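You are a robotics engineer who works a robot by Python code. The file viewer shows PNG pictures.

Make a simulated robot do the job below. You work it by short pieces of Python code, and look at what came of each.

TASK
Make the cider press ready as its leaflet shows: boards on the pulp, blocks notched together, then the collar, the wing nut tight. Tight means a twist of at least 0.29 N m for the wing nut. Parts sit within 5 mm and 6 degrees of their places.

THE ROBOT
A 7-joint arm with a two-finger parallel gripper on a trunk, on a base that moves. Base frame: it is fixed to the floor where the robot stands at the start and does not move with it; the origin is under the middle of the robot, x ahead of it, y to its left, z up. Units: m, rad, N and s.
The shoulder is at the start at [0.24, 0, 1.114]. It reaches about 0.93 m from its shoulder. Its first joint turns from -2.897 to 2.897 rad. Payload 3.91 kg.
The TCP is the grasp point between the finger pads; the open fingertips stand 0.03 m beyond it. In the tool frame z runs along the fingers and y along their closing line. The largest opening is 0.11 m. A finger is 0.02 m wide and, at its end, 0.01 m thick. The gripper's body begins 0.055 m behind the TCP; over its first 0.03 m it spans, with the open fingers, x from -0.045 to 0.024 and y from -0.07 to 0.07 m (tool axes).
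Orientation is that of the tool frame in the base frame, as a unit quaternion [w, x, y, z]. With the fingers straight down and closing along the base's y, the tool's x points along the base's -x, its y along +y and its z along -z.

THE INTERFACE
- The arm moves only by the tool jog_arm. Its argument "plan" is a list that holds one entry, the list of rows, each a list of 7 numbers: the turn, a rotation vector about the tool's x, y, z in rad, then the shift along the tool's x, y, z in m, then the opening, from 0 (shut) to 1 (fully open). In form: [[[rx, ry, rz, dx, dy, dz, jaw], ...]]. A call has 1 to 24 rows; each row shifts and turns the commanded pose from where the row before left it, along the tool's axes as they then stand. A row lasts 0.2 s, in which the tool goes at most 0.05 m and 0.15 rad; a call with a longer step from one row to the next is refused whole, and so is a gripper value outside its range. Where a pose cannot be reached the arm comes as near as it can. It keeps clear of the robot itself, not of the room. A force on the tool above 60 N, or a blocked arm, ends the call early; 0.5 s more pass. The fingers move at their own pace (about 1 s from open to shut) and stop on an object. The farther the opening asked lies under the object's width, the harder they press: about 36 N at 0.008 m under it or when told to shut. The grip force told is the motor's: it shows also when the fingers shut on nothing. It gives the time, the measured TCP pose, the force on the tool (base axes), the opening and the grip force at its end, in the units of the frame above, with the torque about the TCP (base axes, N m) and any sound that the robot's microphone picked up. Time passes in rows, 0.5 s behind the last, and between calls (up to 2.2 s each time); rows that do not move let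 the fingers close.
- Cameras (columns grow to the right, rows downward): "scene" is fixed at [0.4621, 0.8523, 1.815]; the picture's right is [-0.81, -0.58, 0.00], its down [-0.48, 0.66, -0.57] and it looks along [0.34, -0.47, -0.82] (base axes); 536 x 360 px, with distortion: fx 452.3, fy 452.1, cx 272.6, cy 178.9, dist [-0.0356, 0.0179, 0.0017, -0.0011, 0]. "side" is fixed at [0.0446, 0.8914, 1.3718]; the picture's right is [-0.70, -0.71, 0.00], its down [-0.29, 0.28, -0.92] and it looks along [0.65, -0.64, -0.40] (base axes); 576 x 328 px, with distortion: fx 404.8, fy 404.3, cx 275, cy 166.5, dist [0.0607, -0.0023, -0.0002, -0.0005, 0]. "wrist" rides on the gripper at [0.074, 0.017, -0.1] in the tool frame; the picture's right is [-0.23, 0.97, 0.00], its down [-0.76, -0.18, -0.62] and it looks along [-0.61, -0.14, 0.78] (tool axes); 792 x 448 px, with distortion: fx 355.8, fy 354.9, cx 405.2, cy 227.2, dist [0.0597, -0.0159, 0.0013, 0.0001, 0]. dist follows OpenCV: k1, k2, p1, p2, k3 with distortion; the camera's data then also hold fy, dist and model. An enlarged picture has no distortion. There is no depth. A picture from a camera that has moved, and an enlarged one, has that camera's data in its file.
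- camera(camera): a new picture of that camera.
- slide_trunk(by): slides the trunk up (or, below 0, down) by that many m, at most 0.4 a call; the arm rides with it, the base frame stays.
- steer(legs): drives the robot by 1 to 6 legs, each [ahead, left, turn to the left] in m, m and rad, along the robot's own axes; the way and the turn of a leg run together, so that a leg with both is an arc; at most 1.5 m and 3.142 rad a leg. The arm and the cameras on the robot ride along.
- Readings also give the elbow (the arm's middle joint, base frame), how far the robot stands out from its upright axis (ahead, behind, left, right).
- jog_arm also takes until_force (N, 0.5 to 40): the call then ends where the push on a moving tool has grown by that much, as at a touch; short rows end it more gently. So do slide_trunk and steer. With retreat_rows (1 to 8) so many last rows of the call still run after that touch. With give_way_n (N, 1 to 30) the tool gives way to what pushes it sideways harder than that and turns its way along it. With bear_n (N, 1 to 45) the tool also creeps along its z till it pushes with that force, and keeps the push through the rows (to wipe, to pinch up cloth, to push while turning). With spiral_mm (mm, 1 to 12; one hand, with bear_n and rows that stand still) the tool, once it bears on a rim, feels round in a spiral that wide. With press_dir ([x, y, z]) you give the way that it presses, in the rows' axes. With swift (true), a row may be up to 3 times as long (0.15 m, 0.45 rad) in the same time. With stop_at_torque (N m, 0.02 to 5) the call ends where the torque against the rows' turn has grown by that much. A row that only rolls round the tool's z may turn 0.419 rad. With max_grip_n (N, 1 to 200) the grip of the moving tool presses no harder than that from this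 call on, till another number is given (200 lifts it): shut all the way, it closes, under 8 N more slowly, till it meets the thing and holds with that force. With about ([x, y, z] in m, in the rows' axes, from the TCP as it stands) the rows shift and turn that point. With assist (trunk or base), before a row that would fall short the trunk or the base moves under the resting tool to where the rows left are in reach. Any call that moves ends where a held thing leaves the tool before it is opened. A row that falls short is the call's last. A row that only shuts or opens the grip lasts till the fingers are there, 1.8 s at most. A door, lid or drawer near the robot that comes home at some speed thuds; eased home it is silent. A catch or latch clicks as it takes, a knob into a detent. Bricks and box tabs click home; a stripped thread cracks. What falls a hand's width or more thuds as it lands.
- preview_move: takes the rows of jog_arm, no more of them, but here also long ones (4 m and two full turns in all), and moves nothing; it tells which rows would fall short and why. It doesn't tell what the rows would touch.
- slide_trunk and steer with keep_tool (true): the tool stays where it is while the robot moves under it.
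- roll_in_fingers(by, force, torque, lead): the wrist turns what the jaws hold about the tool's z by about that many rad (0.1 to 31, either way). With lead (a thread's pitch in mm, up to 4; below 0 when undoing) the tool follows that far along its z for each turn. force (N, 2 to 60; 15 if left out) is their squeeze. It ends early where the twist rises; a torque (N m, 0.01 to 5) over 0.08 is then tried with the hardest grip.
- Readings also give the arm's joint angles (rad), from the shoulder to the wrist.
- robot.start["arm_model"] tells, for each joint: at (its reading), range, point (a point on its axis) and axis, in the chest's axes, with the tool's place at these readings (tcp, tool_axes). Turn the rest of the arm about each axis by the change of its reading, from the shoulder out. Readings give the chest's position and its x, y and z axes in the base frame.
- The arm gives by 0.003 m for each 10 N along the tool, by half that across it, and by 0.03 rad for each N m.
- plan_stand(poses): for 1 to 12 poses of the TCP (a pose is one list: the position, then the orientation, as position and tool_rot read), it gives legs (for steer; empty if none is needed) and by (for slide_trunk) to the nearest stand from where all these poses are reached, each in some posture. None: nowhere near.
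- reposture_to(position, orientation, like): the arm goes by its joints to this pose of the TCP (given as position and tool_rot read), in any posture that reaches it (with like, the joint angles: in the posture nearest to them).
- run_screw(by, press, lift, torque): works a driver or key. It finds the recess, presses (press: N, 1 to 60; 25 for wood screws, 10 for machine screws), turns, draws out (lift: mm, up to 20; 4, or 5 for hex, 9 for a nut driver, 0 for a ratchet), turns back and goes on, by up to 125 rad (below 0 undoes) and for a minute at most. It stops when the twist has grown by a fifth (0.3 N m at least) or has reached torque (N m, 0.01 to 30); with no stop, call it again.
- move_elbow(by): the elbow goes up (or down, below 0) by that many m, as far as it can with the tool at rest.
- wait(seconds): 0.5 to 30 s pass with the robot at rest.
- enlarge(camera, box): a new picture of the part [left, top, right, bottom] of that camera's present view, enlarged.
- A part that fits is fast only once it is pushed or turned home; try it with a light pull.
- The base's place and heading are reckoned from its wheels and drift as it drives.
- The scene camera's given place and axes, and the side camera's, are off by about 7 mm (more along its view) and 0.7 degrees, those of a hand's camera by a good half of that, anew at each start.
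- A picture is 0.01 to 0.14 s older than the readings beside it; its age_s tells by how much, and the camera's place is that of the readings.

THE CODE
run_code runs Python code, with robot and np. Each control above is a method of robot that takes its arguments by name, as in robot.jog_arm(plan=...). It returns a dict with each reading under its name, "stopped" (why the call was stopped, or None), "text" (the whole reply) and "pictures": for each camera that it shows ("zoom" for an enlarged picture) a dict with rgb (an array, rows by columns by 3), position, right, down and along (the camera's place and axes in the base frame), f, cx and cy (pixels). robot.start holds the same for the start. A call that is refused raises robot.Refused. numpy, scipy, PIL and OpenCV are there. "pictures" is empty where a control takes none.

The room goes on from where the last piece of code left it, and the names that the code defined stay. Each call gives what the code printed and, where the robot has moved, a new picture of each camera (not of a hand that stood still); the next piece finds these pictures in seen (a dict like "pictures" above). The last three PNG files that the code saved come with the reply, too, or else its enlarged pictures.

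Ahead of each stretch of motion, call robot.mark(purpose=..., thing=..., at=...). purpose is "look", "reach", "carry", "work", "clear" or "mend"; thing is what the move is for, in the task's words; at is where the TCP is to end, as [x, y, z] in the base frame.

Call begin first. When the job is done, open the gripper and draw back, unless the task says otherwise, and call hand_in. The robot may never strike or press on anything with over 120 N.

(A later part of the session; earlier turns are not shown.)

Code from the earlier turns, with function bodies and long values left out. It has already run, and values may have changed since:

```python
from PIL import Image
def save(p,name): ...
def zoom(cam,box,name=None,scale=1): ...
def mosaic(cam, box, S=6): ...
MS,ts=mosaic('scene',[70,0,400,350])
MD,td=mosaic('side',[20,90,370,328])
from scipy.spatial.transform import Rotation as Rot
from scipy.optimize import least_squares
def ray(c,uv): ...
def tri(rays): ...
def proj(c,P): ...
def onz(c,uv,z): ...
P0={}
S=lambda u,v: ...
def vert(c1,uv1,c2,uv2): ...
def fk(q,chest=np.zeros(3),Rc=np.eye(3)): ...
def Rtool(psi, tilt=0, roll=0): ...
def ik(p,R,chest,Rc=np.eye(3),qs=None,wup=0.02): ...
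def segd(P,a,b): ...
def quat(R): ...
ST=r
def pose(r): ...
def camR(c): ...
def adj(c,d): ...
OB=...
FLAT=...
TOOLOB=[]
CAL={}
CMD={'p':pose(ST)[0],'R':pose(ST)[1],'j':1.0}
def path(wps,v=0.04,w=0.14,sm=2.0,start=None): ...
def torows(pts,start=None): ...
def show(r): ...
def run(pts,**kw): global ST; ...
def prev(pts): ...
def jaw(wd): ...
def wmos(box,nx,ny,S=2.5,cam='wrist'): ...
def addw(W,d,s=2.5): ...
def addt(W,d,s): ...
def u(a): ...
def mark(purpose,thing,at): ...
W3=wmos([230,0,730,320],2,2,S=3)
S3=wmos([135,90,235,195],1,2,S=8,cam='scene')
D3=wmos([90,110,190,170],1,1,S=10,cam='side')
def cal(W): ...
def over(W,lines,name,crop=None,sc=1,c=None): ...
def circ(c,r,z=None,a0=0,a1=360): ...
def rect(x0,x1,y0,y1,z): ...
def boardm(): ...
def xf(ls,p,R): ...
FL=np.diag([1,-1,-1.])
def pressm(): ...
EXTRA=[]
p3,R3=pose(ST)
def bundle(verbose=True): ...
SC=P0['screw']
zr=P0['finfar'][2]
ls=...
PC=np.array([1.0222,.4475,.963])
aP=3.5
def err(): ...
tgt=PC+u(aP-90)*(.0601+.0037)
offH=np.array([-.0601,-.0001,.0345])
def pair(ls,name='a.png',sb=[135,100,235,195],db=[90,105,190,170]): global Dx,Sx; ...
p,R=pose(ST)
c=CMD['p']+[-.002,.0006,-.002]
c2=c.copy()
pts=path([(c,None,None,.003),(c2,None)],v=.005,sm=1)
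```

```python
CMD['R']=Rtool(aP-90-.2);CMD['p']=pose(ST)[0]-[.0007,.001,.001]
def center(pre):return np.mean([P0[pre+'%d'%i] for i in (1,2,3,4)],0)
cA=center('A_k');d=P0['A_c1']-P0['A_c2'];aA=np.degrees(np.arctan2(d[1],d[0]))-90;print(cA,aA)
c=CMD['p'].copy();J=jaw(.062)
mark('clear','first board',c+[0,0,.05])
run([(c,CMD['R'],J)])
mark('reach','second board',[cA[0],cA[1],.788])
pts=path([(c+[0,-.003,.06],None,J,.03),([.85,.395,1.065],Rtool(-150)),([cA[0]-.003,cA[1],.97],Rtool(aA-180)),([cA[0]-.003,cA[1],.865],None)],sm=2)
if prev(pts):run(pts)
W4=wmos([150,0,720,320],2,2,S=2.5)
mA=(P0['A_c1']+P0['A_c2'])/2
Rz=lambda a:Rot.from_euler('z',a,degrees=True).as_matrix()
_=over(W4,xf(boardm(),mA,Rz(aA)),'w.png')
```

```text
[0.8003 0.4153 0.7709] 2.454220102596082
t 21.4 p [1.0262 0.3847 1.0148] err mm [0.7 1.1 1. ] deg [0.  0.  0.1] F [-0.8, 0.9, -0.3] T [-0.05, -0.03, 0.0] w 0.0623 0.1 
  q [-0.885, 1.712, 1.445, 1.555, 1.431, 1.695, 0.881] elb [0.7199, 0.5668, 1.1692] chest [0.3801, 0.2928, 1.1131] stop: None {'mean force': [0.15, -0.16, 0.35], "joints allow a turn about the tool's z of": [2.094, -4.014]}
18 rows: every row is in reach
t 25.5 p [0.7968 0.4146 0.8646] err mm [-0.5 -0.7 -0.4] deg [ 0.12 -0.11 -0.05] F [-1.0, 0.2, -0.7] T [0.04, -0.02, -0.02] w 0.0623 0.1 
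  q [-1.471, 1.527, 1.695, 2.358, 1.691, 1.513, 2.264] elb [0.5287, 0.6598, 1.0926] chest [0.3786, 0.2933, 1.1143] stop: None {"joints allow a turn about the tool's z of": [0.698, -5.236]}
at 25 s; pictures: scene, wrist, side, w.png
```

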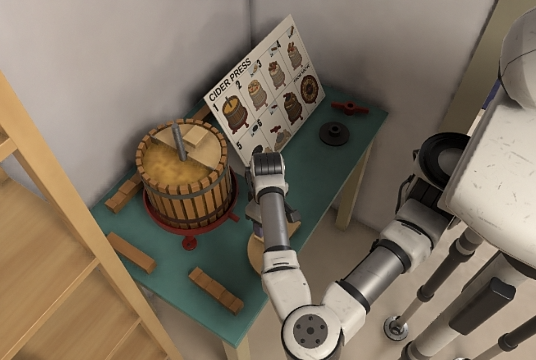

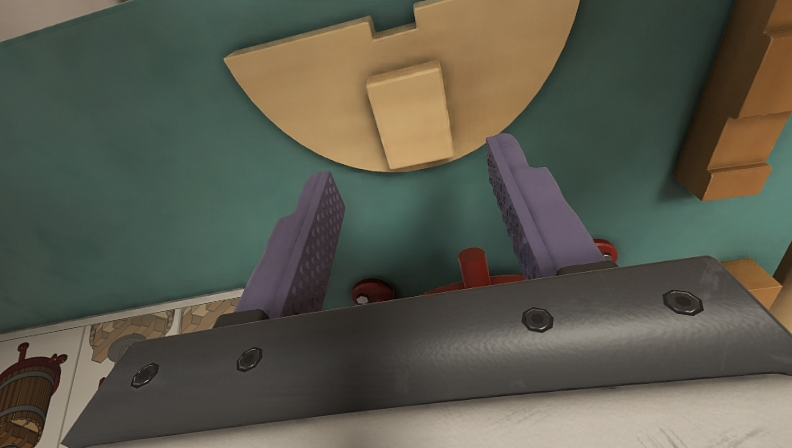

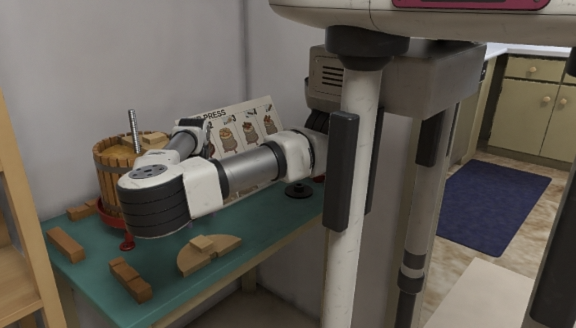

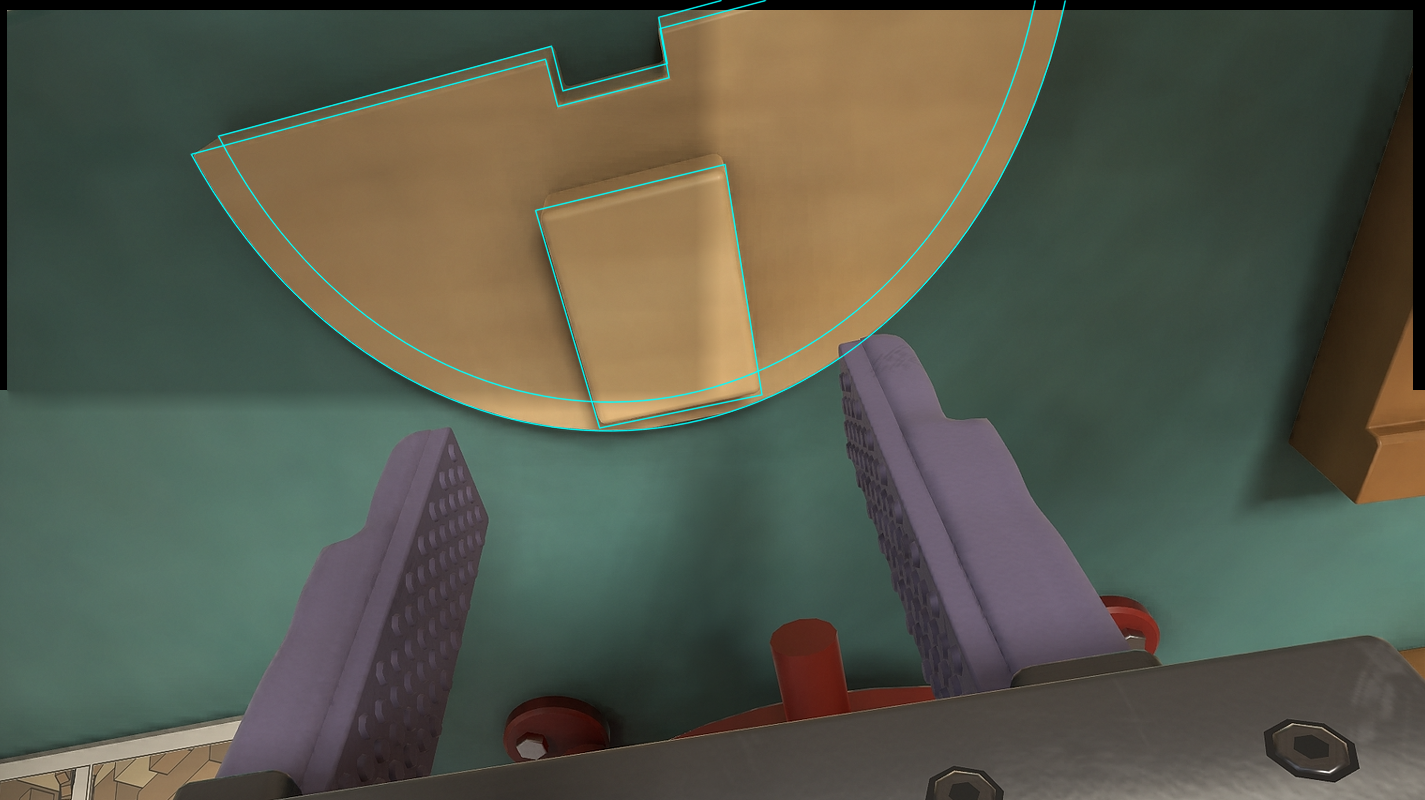

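```python
def boxpts(x0,x1,y0,y1,z0,z1,st=.008):
    g=np.stack(np.meshgrid(*[np.linspace(a,b,max(2,int(abs(b-a)/st)+1)) for a,b in((x0,x1),(y0,y1),(z0,z1))],indexing='ij'),-1)
    m=np.zeros(g.shape[:3],bool);m[[0,-1]]=1;m[:,[0,-1]]=1;m[:,:,[0,-1]]=1;return g[m]
def handpts(wd):
    h=wd/2
    return {'fing':np.concatenate([np.r_[boxpts(-.01,.01,s*h,s*(h+.01),.003,.03,.005),boxpts(-.011,.011,s*h,s*(h+.015),-.055,.003,.005)] for s in(1,-1)]),
     'body':np.r_[boxpts(-.024,.024,-.062,.062,-.1,-.055),boxpts(-.045,-.024,-.018,.018,-.105,-.063),np.concatenate([circ([0,0,0],.04,z)[::3] for z in np.arange(-.17,-.09,.02)]),np.concatenate([circ([0,0,0],.052,z)[::3] for z in np.arange(-.23,-.16,.02)])],
     'cam':np.r_[boxpts(.058,.102,-.003,.04,-.135,-.087),boxpts(.03,.06,0,.025,-.145,-.11)]}
def cyl(P,c,r,z0,z1):
    a=np.hypot(P[:,0]-c[0],P[:,1]-c[1])-r;b=np.maximum(z0-P[:,2],P[:,2]-z1)
    return np.where((a<0)&(b<0),np.maximum(a,b),np.hypot(a.clip(0),b.clip(0)))
def obox(P,c,R,h):
    d=np.abs((P-c)@R)-h;return np.linalg.norm(d.clip(0),axis=1)+d.max(1).clip(max=0)
ENV={'wall':np.array([1.283,.5,0]),'rwall':np.array([.89,-.222,0]),'post':np.array([.98,.705,0]),'a':3.5}
def obst(P):
    e1=P0['lf2']-P0['lf1'];e2=P0['lf3']-P0['lf1'];l1,l2=np.linalg.norm(e1),np.linalg.norm(e2);e1=e1/l1;e2=e2/l2;n=np.cross(e1,e2);n*=np.sign(n[0])
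    a=ENV['a']
    return {'screw':cyl(P,PC,.009,.9,1.081),'basket':np.minimum(cyl(P,PC,.11,.78,.987),cyl(P,PC,.13,.77,.825)),
     'leaf':obox(P,(P0['lf2']+P0['lf3'])/2+n*.002,np.c_[e1,e2,n],np.array([l1/2,l2/2,.002])),
     'wall':(ENV['wall']-P)@u(a),'rwall':(P-ENV['rwall'])@u(a+90),'post':obox(P,ENV['post']+u(a)*.15+u(a+90)*.3+[0,0,1],Rz(a),np.array([.15,.3,1]))}
def check(pts,held=None,wd=None,lim=.03):
    best={};last=(CMD['p'],CMD['R'],CMD['j'])
    for i,pt in enumerate(pts):
        rv=Rot.from_matrix(last[1].T@pt[1]).as_rotvec()
        for t in(.33,.67,1):
            p=last[0]*(1-t)+pt[0]*t;R=last[1]@Rot.from_rotvec(rv*t).as_matrix()
            H=handpts(pt[2]*.11 if wd is None else wd)
            if held is not None:H['held']=held
            for hn,Q in H.items():
                for on,d in obst(Q@R.T+p).items():
                    if d.min()<best.get((hn,on),(lim,))[0]:best[(hn,on)]=(round(float(d.min()),4),i)
        last=pt
    print('clear',best);return min([v[0] for v in best.values()]+[lim])
g=cA.copy();g[2]=.7888;g[1]+=.0003
pts=path([(g,None)],v=.025);pts+=[(g,CMD['R'],pts[-1][2]),(g,CMD['R'],0.)]
run(pts)
gp,gR=pose(ST);offH=gR.T@(mA-gp);print(offH);offH[1]=0
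FA=np.diag([-1,1,-1.]);held=np.concatenate(xf(boardm()[:2]+[np.linspace([0,s*.012,z],[0,s*.092,z],20) for s in(1,-1) for z in(0,-.016)],offH,FA))
tgt=PC+u(aP+90)*(offH[0]+.0037);tgt[2]=1.0435
h=tgt+u(aP+90)*.005+[0,0,.002]
pts=path([([.79,.42,.95],None),([.81,.46,1.07],Rtool(-135)),([.92,.535,1.075],Rtool(aP-90)),(tgt+u(aP+90)*.022+[0,0,.02],None),(h,None,None,.012)],sm=2)
if check(pts,held,.04)>.003 and prev(pts):
    mark('carry','second board',[tgt[0],tgt[1],1.014]);run(pts)
    p,R=pose(ST);print('to target',(p-tgt)*1e3);ls=xf(boardm(),p+R@offH,R@FA);pair(ls)
    W5=wmos([100,0,720,320],2,2,S=2.2);_=over(W5,ls+[circ(PC,.095,.987),circ(PC,.009,1.0),circ(PC,.009,1.04)],'w.png')
```

```text
t 28.3 p [0.7999 0.4155 0.7895] err mm [-0.4 -0.1  0.7] deg [ 0.12 -0.11  0.18] F [-0.3, -0.3, -0.4] T [0.02, -0.07, 0.04] w 0.0395 36.2 
  q [-1.452, 1.44, 1.881, 2.292, 1.878, 1.429, 2.274] elb [0.532, 0.6505, 1.0571] chest [0.3787, 0.2933, 1.1141] stop: None {'mean force': [-0.11, 0.06, 0.14], "joints allow a turn about the tool's z of": [0.698, -5.585]}
[ 0.0502 -0.0001  0.0342]
clear {('held', 'screw'): (0.0058, 21), ('held', 'basket'): (0.0083, 21), ('fing', 'basket'): (0.0285, 21)}
22 rows: every row is in reach
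t 33.0 p [1.018  0.5054 1.0457] err mm [-0.6 -0.9  0.2] deg [ 0.17 -0.16  0.06] F [0.4, 0.5, -1.6] T [-0.02, -0.03, 0.02] w 0.0395 36.1 
  q [-1.04, 1.862, 1.55, 1.415, 1.29, 1.635, 1.18] elb [0.6712, 0.588, 1.2189] chest [0.3788, 0.2934, 1.114] stop: None {"joints allow a turn about the tool's z of": [1.745, -4.189]}
to target [-0.9079  4.0743  2.2   ]
at 33 s; pictures: scene, wrist, side, a.png, w.png
```

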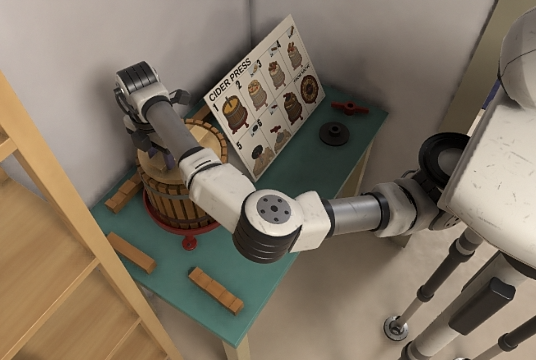

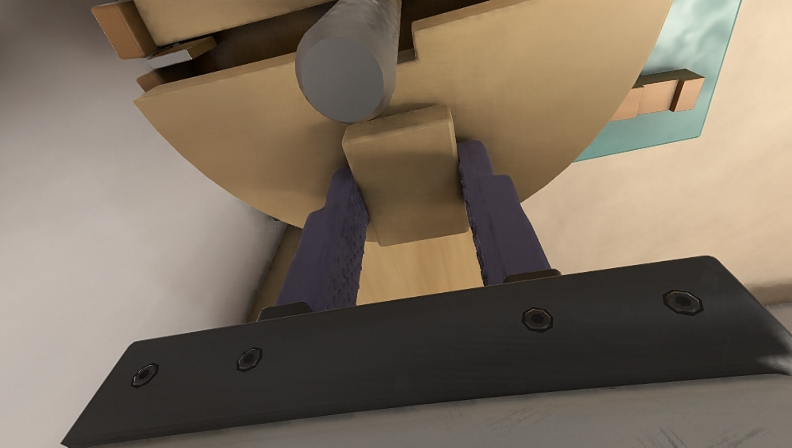

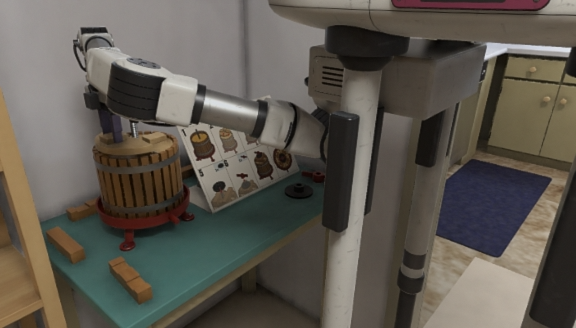

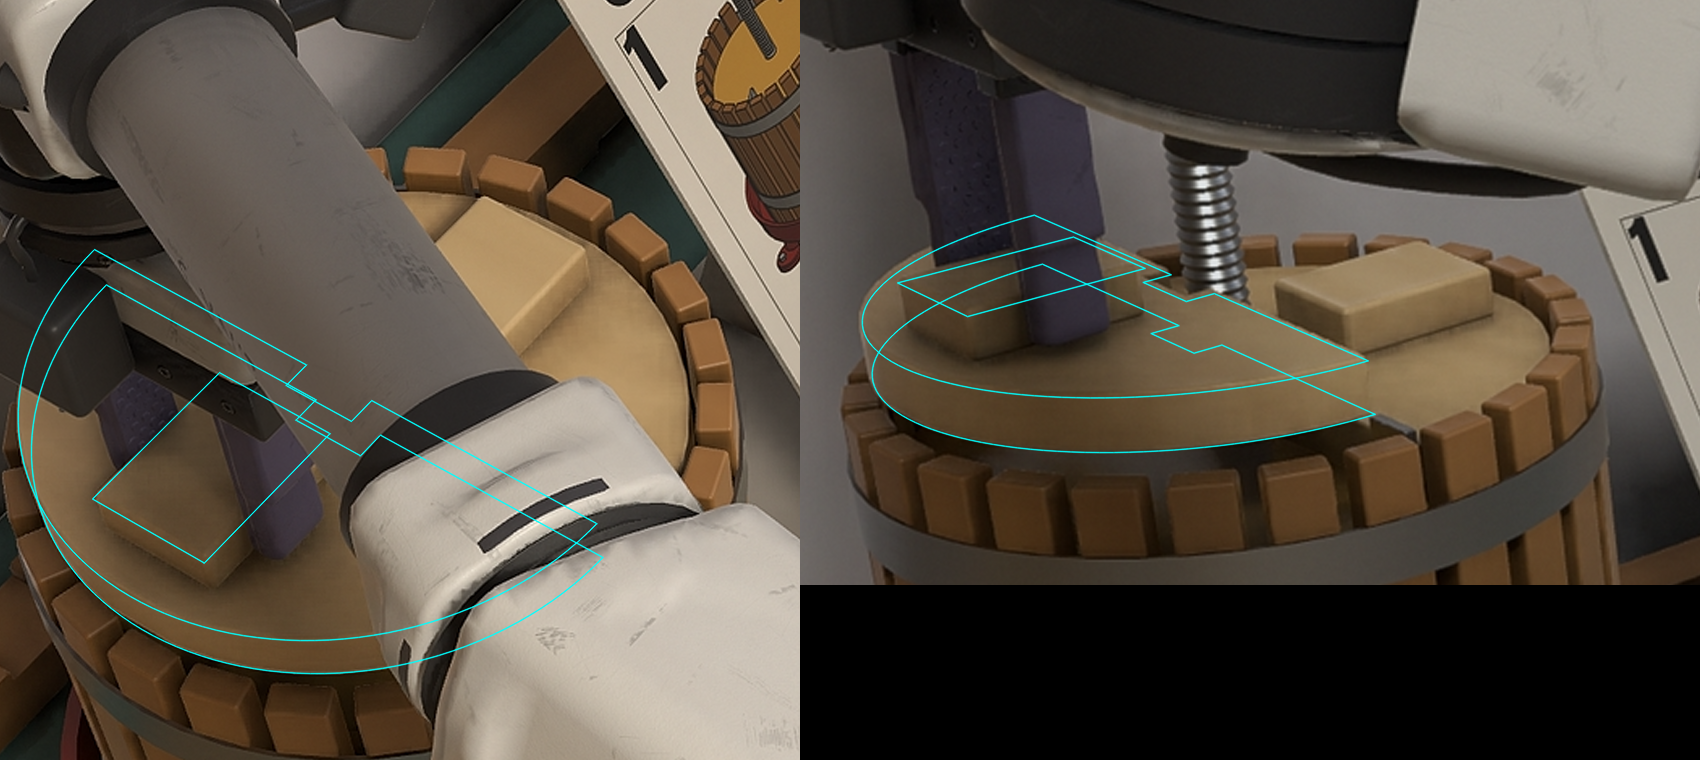

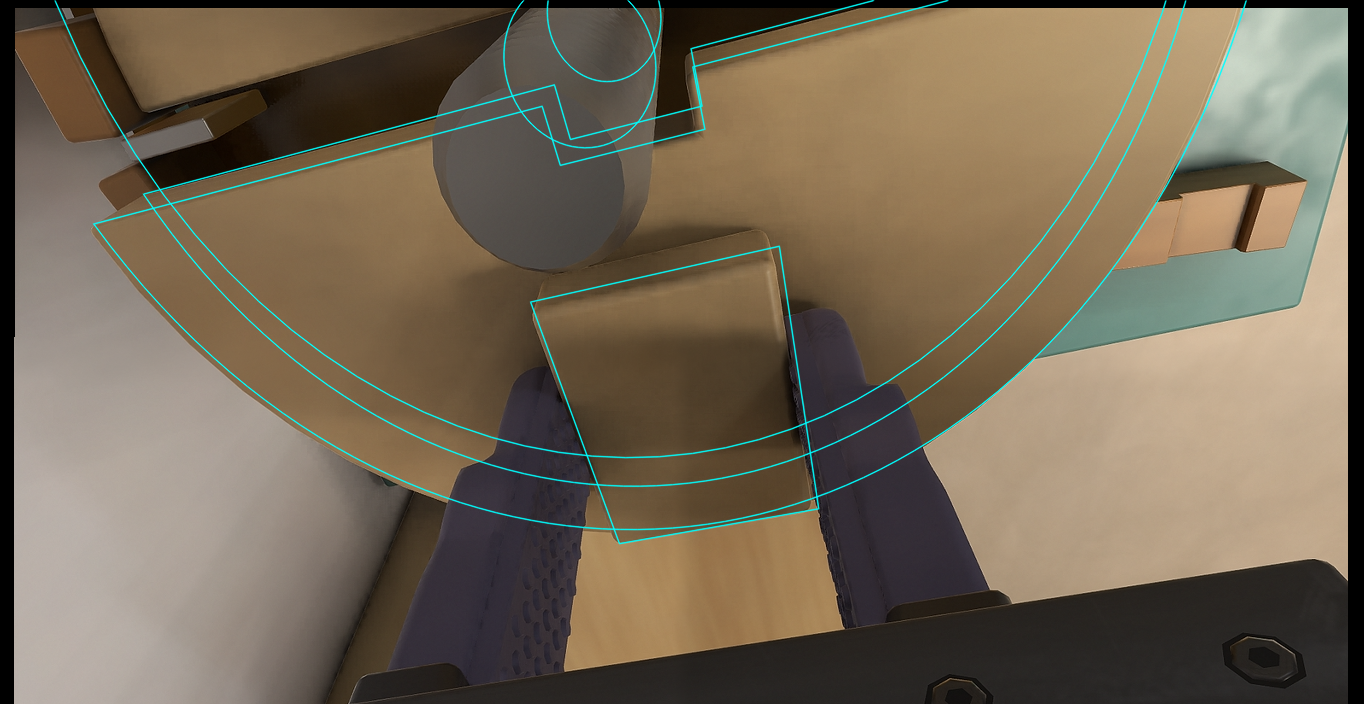

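```python
addw(W5,{'screw':(536,177)},5);addw(W5,{'L1_4':(1306,181),'L1_3':(1286,246)})
c=CMD['p']+[.0003,-.0041,-.002];c2=c.copy();c2[2]=1.009
pts=path([(c,None,None,.003),(c2,None)],v=.005,sm=1);Rk=CMD['R'];run(pts,until_force=5);CMD['R']=Rk;CMD['p'][:2]=c2[:2]
print('to target',(pose(ST)[0]-tgt)*1e3)
```

```text
t 35.6 p [1.0191 0.5032 1.0149] err mm [0.2 1.  5.9] deg [ 0.08 -0.08  0.06] F [0.4, -0.8, -1.6] T [0.06, 0.02, -0.02] w 0.0395 35.9 
  q [-1.042, 1.824, 1.581, 1.449, 1.321, 1.592, 1.159] elb [0.6689, 0.5901, 1.2048] chest [0.3787, 0.2933, 1.114] stop: stopped in row 10: the force on the tool changed by as much as was asked; the commanded pose now lies on the row's line, as far along as the tool got {"joints allow a turn about the tool's z of": [1.745, -4.189], 'stopped in row 10': "the force on the tool changed by as much as was asked; the commanded pose now lies on the row's line, as far along as the tool got"}
to target [  0.1921   1.8743 -28.6   ]
at 36 s; pictures: scene, wrist, side
```

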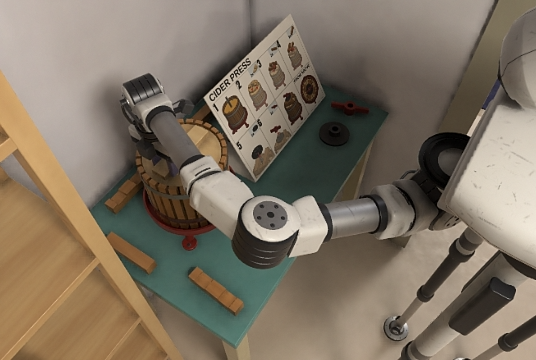

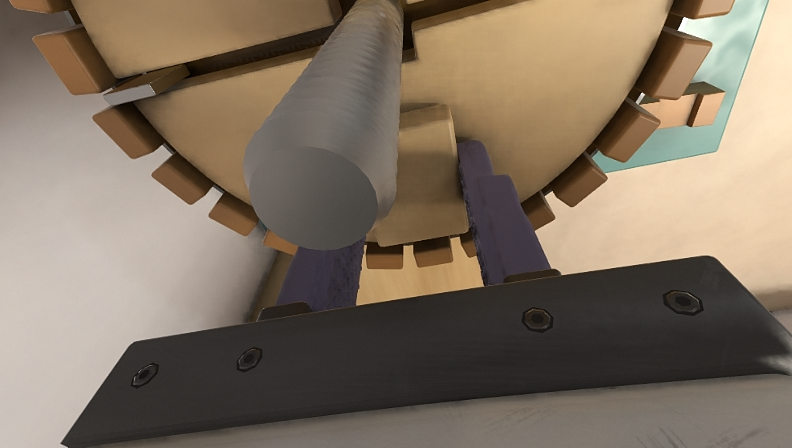

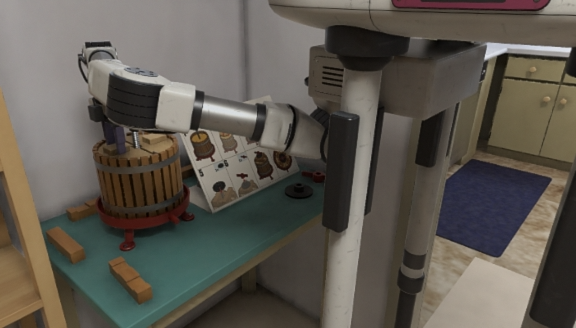

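```python
W6=wmos([60,0,740,320],2,2,S=2.2)
bundle();print(P0['screw'])
def blockm(up=True,a=.019,b=.056,d=.005,L=.075,w=.015,H=.032):
    pr=np.array([[-L,0],[-b,0],[-b,-d],[-a,-d],[-a,0],[a,0],[a,-d],[b,-d],[b,0],[L,0],[L,-H],[-L,-H],[-L,0]])
    if not up:pr[:,1]=-H-pr[:,1]
    return [np.c_[pr[:,0],pr[:,0]*0+s*w,pr[:,1]] for s in(1,-1)]+[np.array([[x,-w,z],[x,w,z]]) for x,z in pr[:-1]]
cL1=center('L1_');d=P0['L1_1']+P0['L1_2']-P0['L1_3']-P0['L1_4'];aL1=np.degrees(np.arctan2(d[1],d[0]));print(cL1,aL1,np.linalg.norm(d)/2,np.linalg.norm(P0['L1_3']-P0['L1_4']),P0['L1_3']-P0['L1_3b'])
d=P0['U1_1']-P0['U1_4'];aU1=np.degrees(np.arctan2(d[1],d[0]));cU1=(P0['U1_1']+P0['U1_3'])/2;print(cU1,aU1)
ls=xf(blockm(),cL1,Rz(aL1))+xf(blockm(False),cU1,Rz(aU1))
over(MD,ls,'a.png',[140,790,800,1290],2.2);_=over(MS,ls,'b.png',[700,1590,1090,1930],2.5)
```

```text
{'scene': array([-0.0013, -0.0022, -0.0066, -0.0027, -0.0013, -0.0076]), 'side': array([ 0.0033, -0.0012, -0.0045, -0.0061, -0.0079, -0.0019]), 'wrist': array([-0.0022, -0.0006,  0.0014, -0.0017, -0.003 , -0.0026])} [[-0.0002  0.0001 -0.0001  0.0004 -0.0002 -0.0004]
 [ 0.      0.0003 -0.0001 -0.0007 -0.0001  0.0005]
 [ 0.0009 -0.0005  0.0002  0.0008  0.0005 -0.0005]
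 [ 0.0001 -0.0001 -0.0001 -0.0003  0.0005  0.0007]]
rms 0.5112245144084256
  big wrist [0.8899 0.1392 0.8462] [-1.8394  2.8749]
  big wrist [0.8657 0.1996 0.8464] [0.4987 3.057 ]
[1.0216 0.4477 1.0811]
[0.8125 0.6046 0.7696] -1.1060765548313174 0.14977199108488642 0.030745020617168252 [-0.0012 -0.0001  0.0308]
[1.0589 0.6577 0.7697] 3.4424508624525996
at 36 s; pictures: a.png, b.png
```

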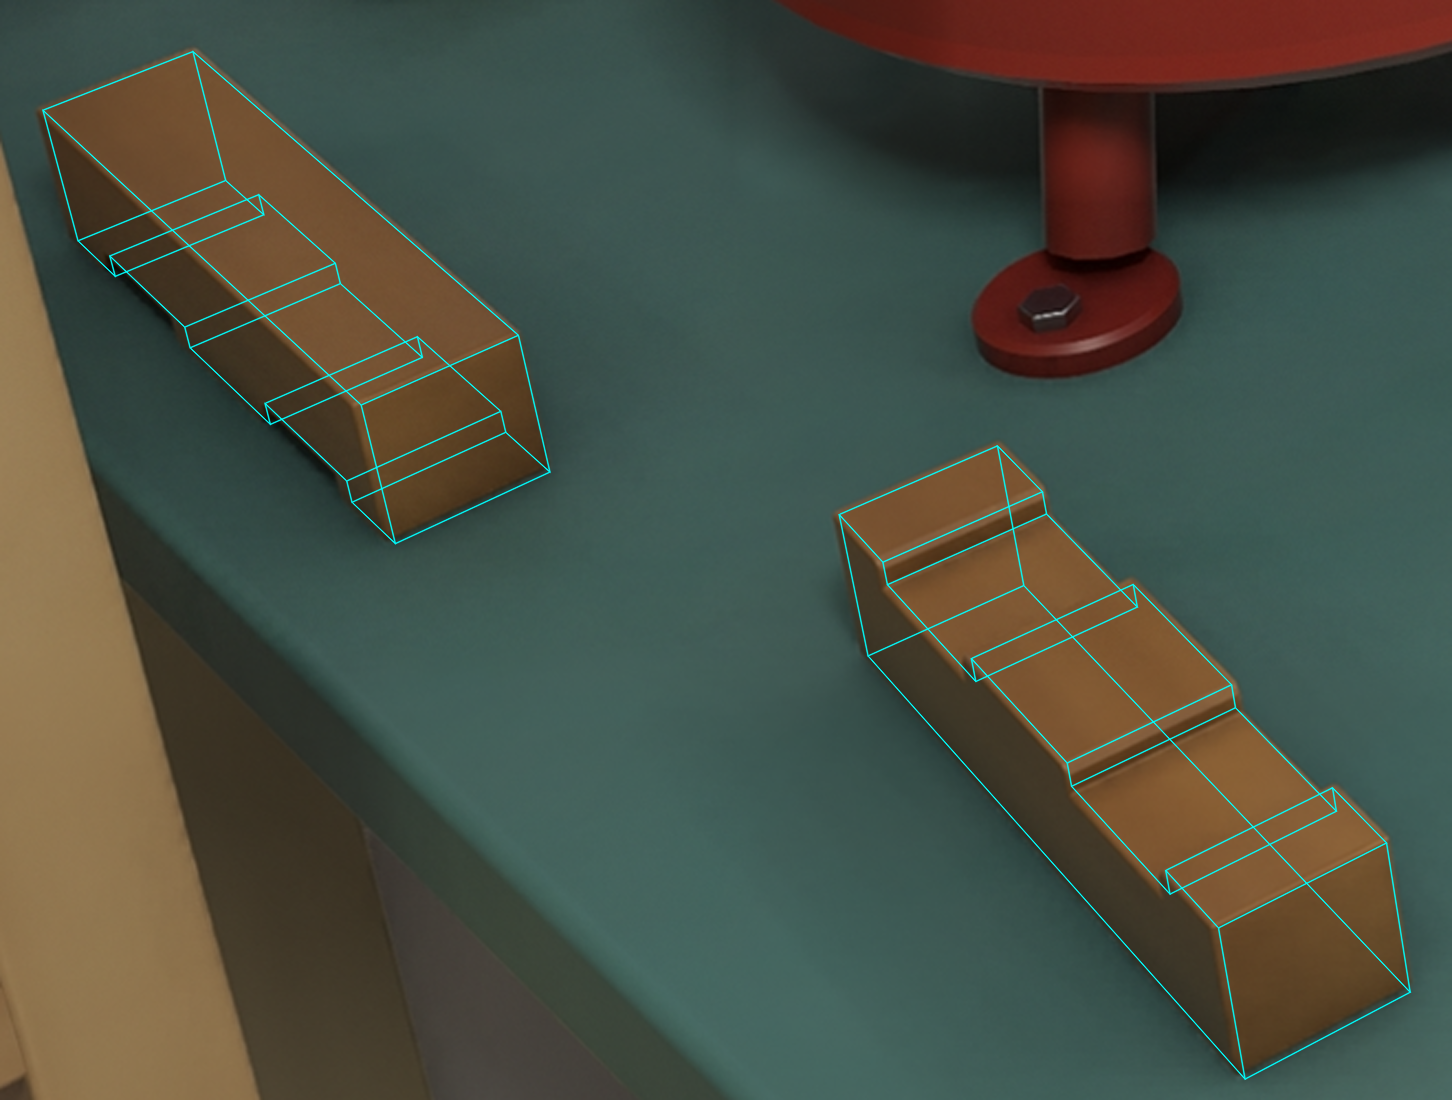

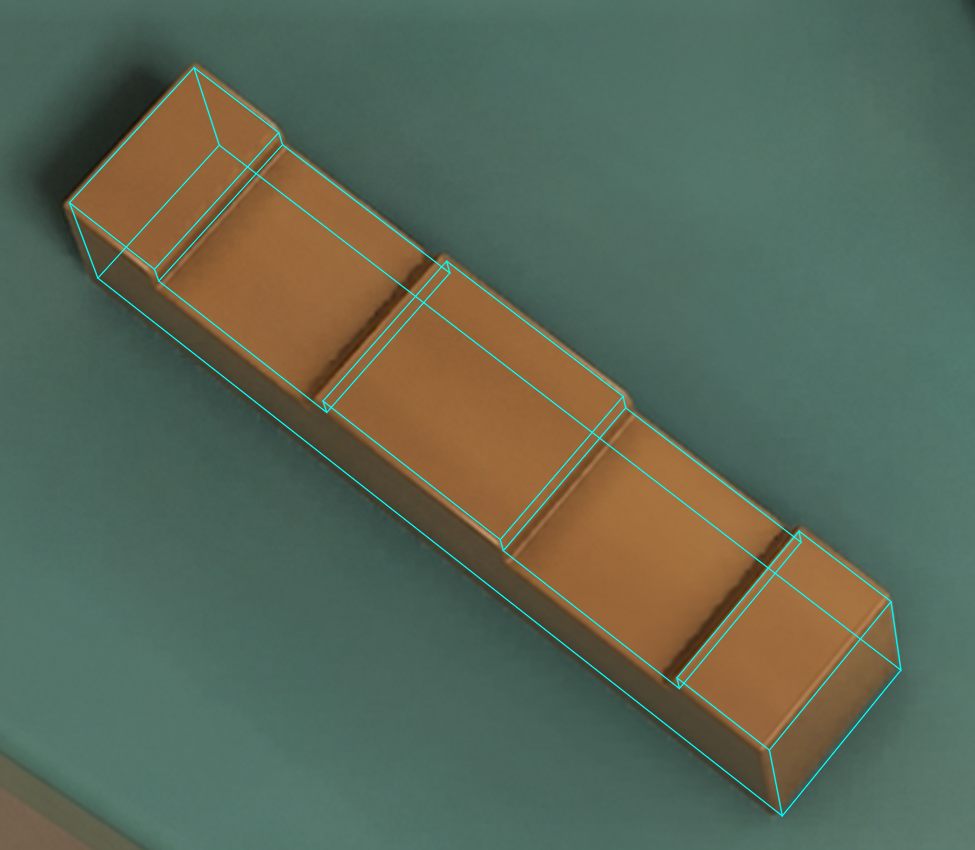

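```python
PC=np.array([1.0219,.4476,.9645])
_bm=blockm
def blockm(up=True):return _bm(up,a=.02,b=.056,w=.016)
cL1[2]=.7706
CMD['p']=pose(ST)[0]-[.0002,.0008,.001]
c=CMD['p'].copy();J=jaw(.06)
mark('clear','second board',c+[0,0,.05])
run([(c,CMD['R'],J)])
g=cL1-u(aL1)*.058;g[2]=.7872
mark('reach','first lower block',g)
pts=path([(c+[0,.003,.055],None,J,.03),([.86,.57,1.06],Rtool(-35)),([g[0],g[1],.95],Rtool(aL1),jaw(.054)),([g[0],g[1],.85],None)],sm=2)
if check(pts)>.002 and prev(pts):
    run(pts)
    W7=wmos([200,0,620,240],1,1,S=2.5);_=over(W7,xf(blockm(),cL1,Rz(aL1)),'w.png')
    top=PC+[0,0,.016];pair(xf(boardm(),top+u(aP+90)*.003,Rz(aP+90))[::2]+xf(boardm(),top+u(aP-90)*.003,Rz(aP-90))[::2])
```

```text
t 36.1 p [1.0169 0.5011 1.0161] err mm [-2.  -1.3  2.2] deg [ 0.17 -0.16  0.06] F [0.2, -0.8, -0.2] T [0.01, 0.01, 0.03] w 0.0595 0.1 
  q [-1.044, 1.824, 1.58, 1.454, 1.321, 1.592, 1.157] elb [0.6652, 0.5977, 1.2059] chest [0.3786, 0.2933, 1.1141] stop: None {'mean force': [-0.31, 0.18, -0.49], "joints allow a turn about the tool's z of": [1.745, -4.189]}
clear {('fing', 'basket'): (-0.0005, 0), ('body', 'screw'): (0.0223, 0), ('cam', 'screw'): (0.0225, 0)}
at 36 s; pictures: scene, wrist, side
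```

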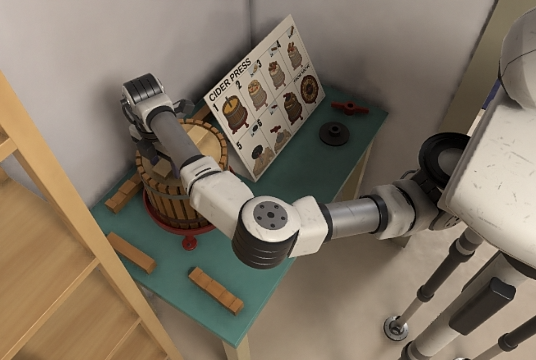

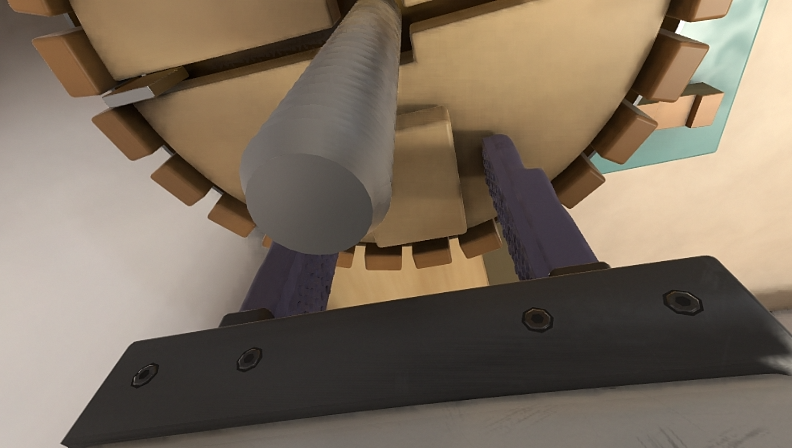

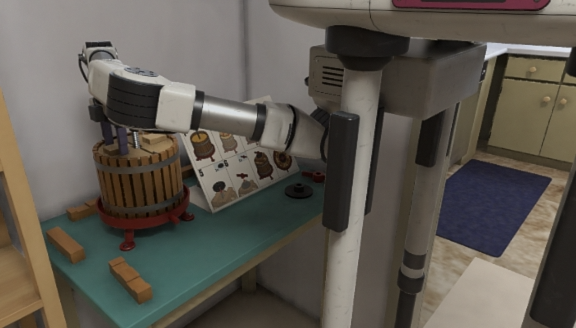

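```python
if prev(pts):
    run(pts)
    W7=wmos([200,0,620,240],1,1,S=2.5);_=over(W7,xf(blockm(),cL1,Rz(aL1)),'w.png')
    top=PC+[0,0,.016];pair(xf(boardm(),top+u(aP+90)*.003,Rz(aP+90))[::2]+xf(boardm(),top+u(aP-90)*.003,Rz(aP-90))[::2])
```

```text
17 rows: every row is in reach
t 40.0 p [0.7546 0.607  0.8506] err mm [0.1 1.3 0.6] deg [-0.   -0.23 -0.27] F [0.3, 0.2, 0.2] T [0.0, -0.03, 0.02] w 0.0533 0.0 
  q [-1.801, 1.719, 1.824, 2.11, 1.573, 1.276, -0.211] elb [0.412, 0.6524, 1.1608] chest [0.3794, 0.2936, 1.1156] stop: None {"joints allow a turn about the tool's z of": [3.142, -2.793]}
at 40 s; pictures: scene, wrist, side, w.png, a.png
```

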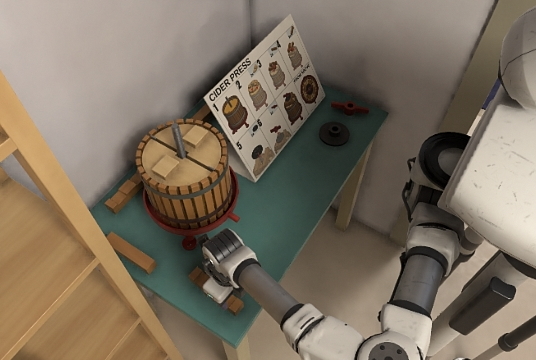

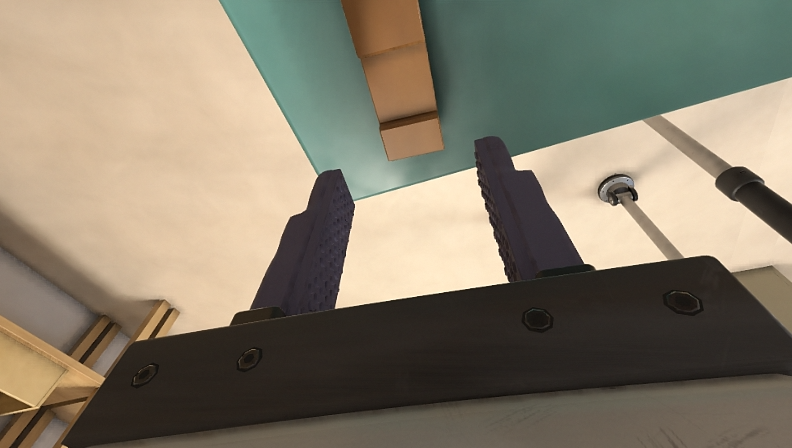

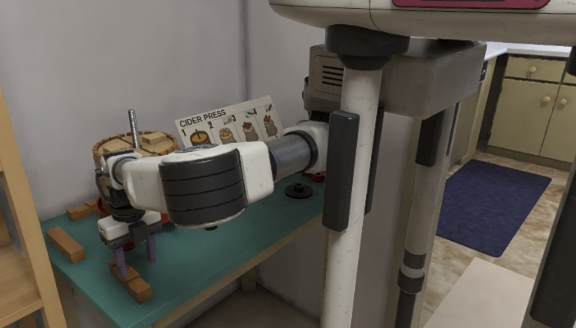

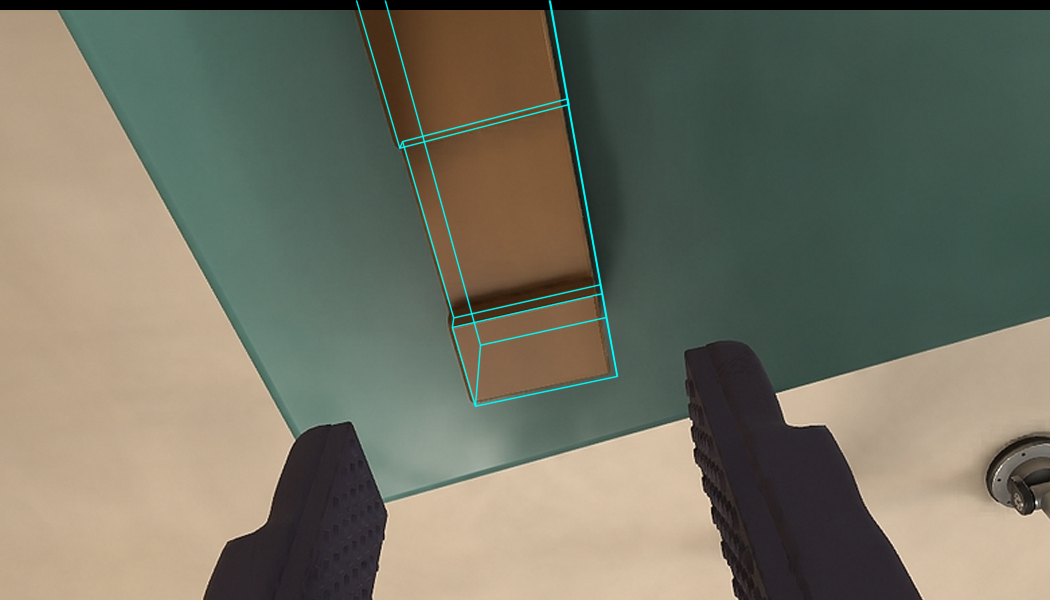

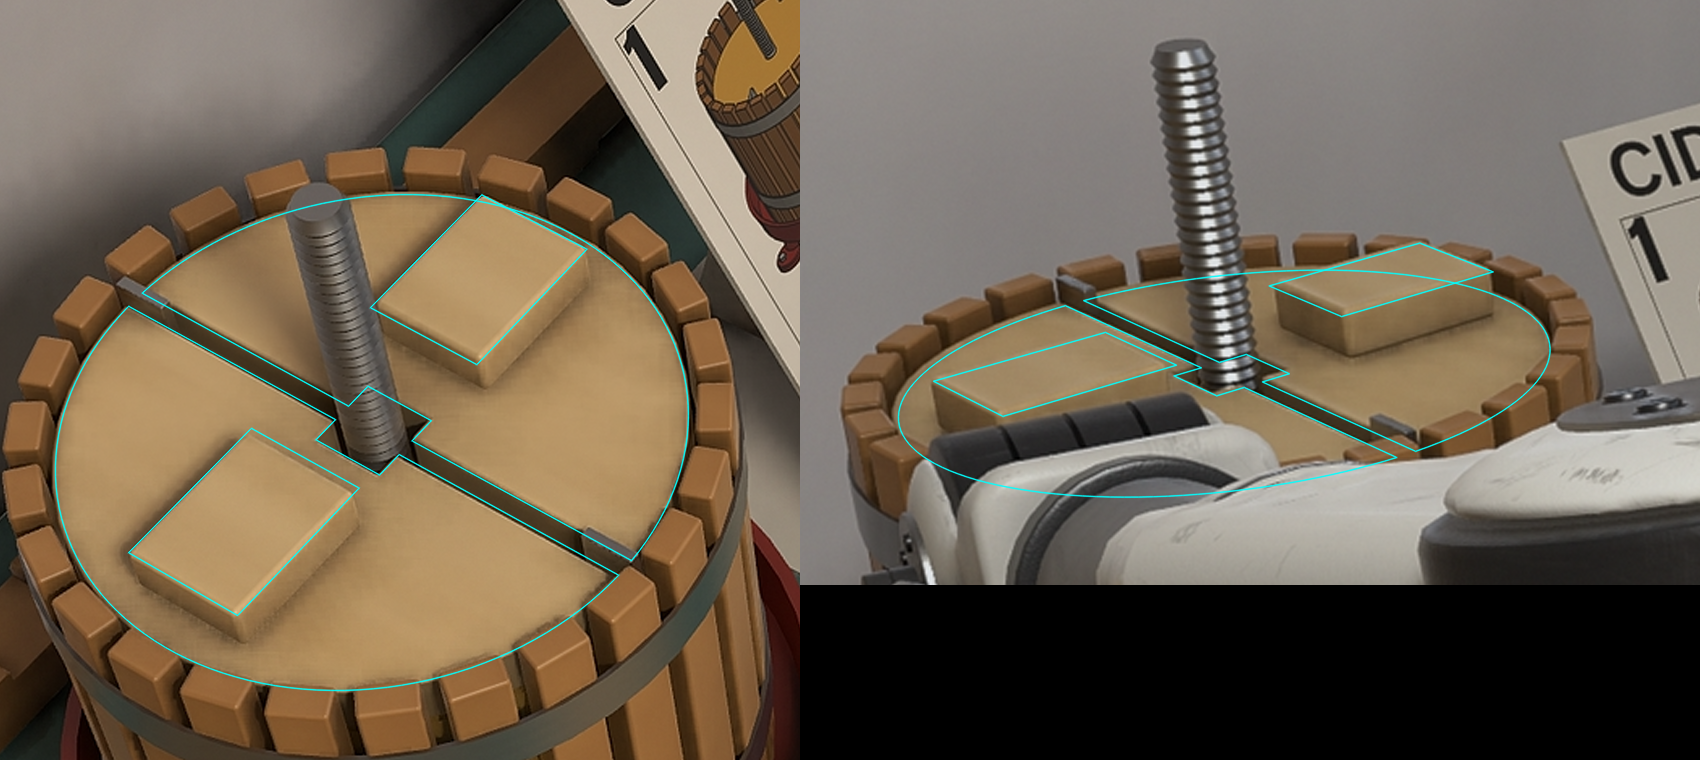

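```python
_ob=obst
def obst(P):
    o=_ob(P);rr=np.hypot(P[:,0]-PC[0],P[:,1]-PC[1]);ins=rr<.095
    o['basket']=np.where(ins,np.minimum(np.hypot(.095-rr,(P[:,2]-PC[2]-.0225).clip(0)),P[:,2]-PC[2]-.016),o['basket']);return o
g=g+[0,-.0002,0]
pts=path([(g,None)],v=.025);pts+=[(g,CMD['R'],pts[-1][2]),(g,CMD['R'],0.)]
run(pts)
offH=np.array([.058,0,g[2]-cL1[2]]);held=boxpts(-.075,.075,-.016,.016,0,.032)+offH
def Ltarget(s):
    t=PC+u(aP)*s*.038+u(aP+90)*offH[0];t[2]=PC[2]+.016+.032+offH[2];return t
tgt=Ltarget(-1)
h=tgt+[0,0,.024]
pts=path([([g[0]+.005,g[1],.86],None),([.82,.56,1.06],Rtool(-75)),([.9,.52,1.078],Rtool(aP-90)),(h+[-.012,0,.016],None),(h,None,None,.015)],sm=2)
if check(pts,held,.032)>.003 and prev(pts):
    mark('carry','first lower block',tgt);run(pts)
    p,R=CMD['p'],CMD['R'];ls=xf(blockm(),p+R@offH,R@FL);pair(ls,sb=[130,105,235,205])
    W8=wmos([100,0,720,320],2,2,S=2.2);p,R=pose(ST);_=over(W8,xf(blockm(),p+R@offH,R@FL)+[circ(PC,.095,.987),circ(PC,.0068,1.081)]+xf(boardm(),top+u(aP+90)*.003,Rz(aP+90))[::2],'w.png')
```

```text
t 41.9 p [0.7559 0.606  0.7878] err mm [1.4 0.5 0.6] deg [-0.   -0.11  0.19] F [-0.2, 0.2, 0.9] T [-0.02, 0.05, 0.0] w 0.0316 36.1 
  q [-1.766, 1.637, 1.95, 2.065, 1.698, 1.204, -0.236] elb [0.4207, 0.6568, 1.1288] chest [0.3794, 0.2936, 1.1156] stop: None {'mean force': [0.19, 0.17, 0.09], "joints allow a turn about the tool's z of": [3.142, -2.793]}
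clear {('held', 'basket'): (0.0177, 18), ('held', 'screw'): (0.013, 18)}
19 rows: every row is in reach
t 46.0 p [0.98   0.5041 1.0552] err mm [-0.4  0.9  2.1] deg [ 0.17 -0.32  0.06] F [0.0, 0.1, -0.9] T [0.07, -0.01, -0.01] w 0.0316 36.2 
  q [-1.15, 1.869, 1.497, 1.576, 1.276, 1.637, 1.119] elb [0.6359, 0.6083, 1.2207] chest [0.3789, 0.2939, 1.1166] stop: None {"joints allow a turn about the tool's z of": [1.92, -4.189]}
at 46 s; pictures: scene, wrist, side, a.png, w.png
```

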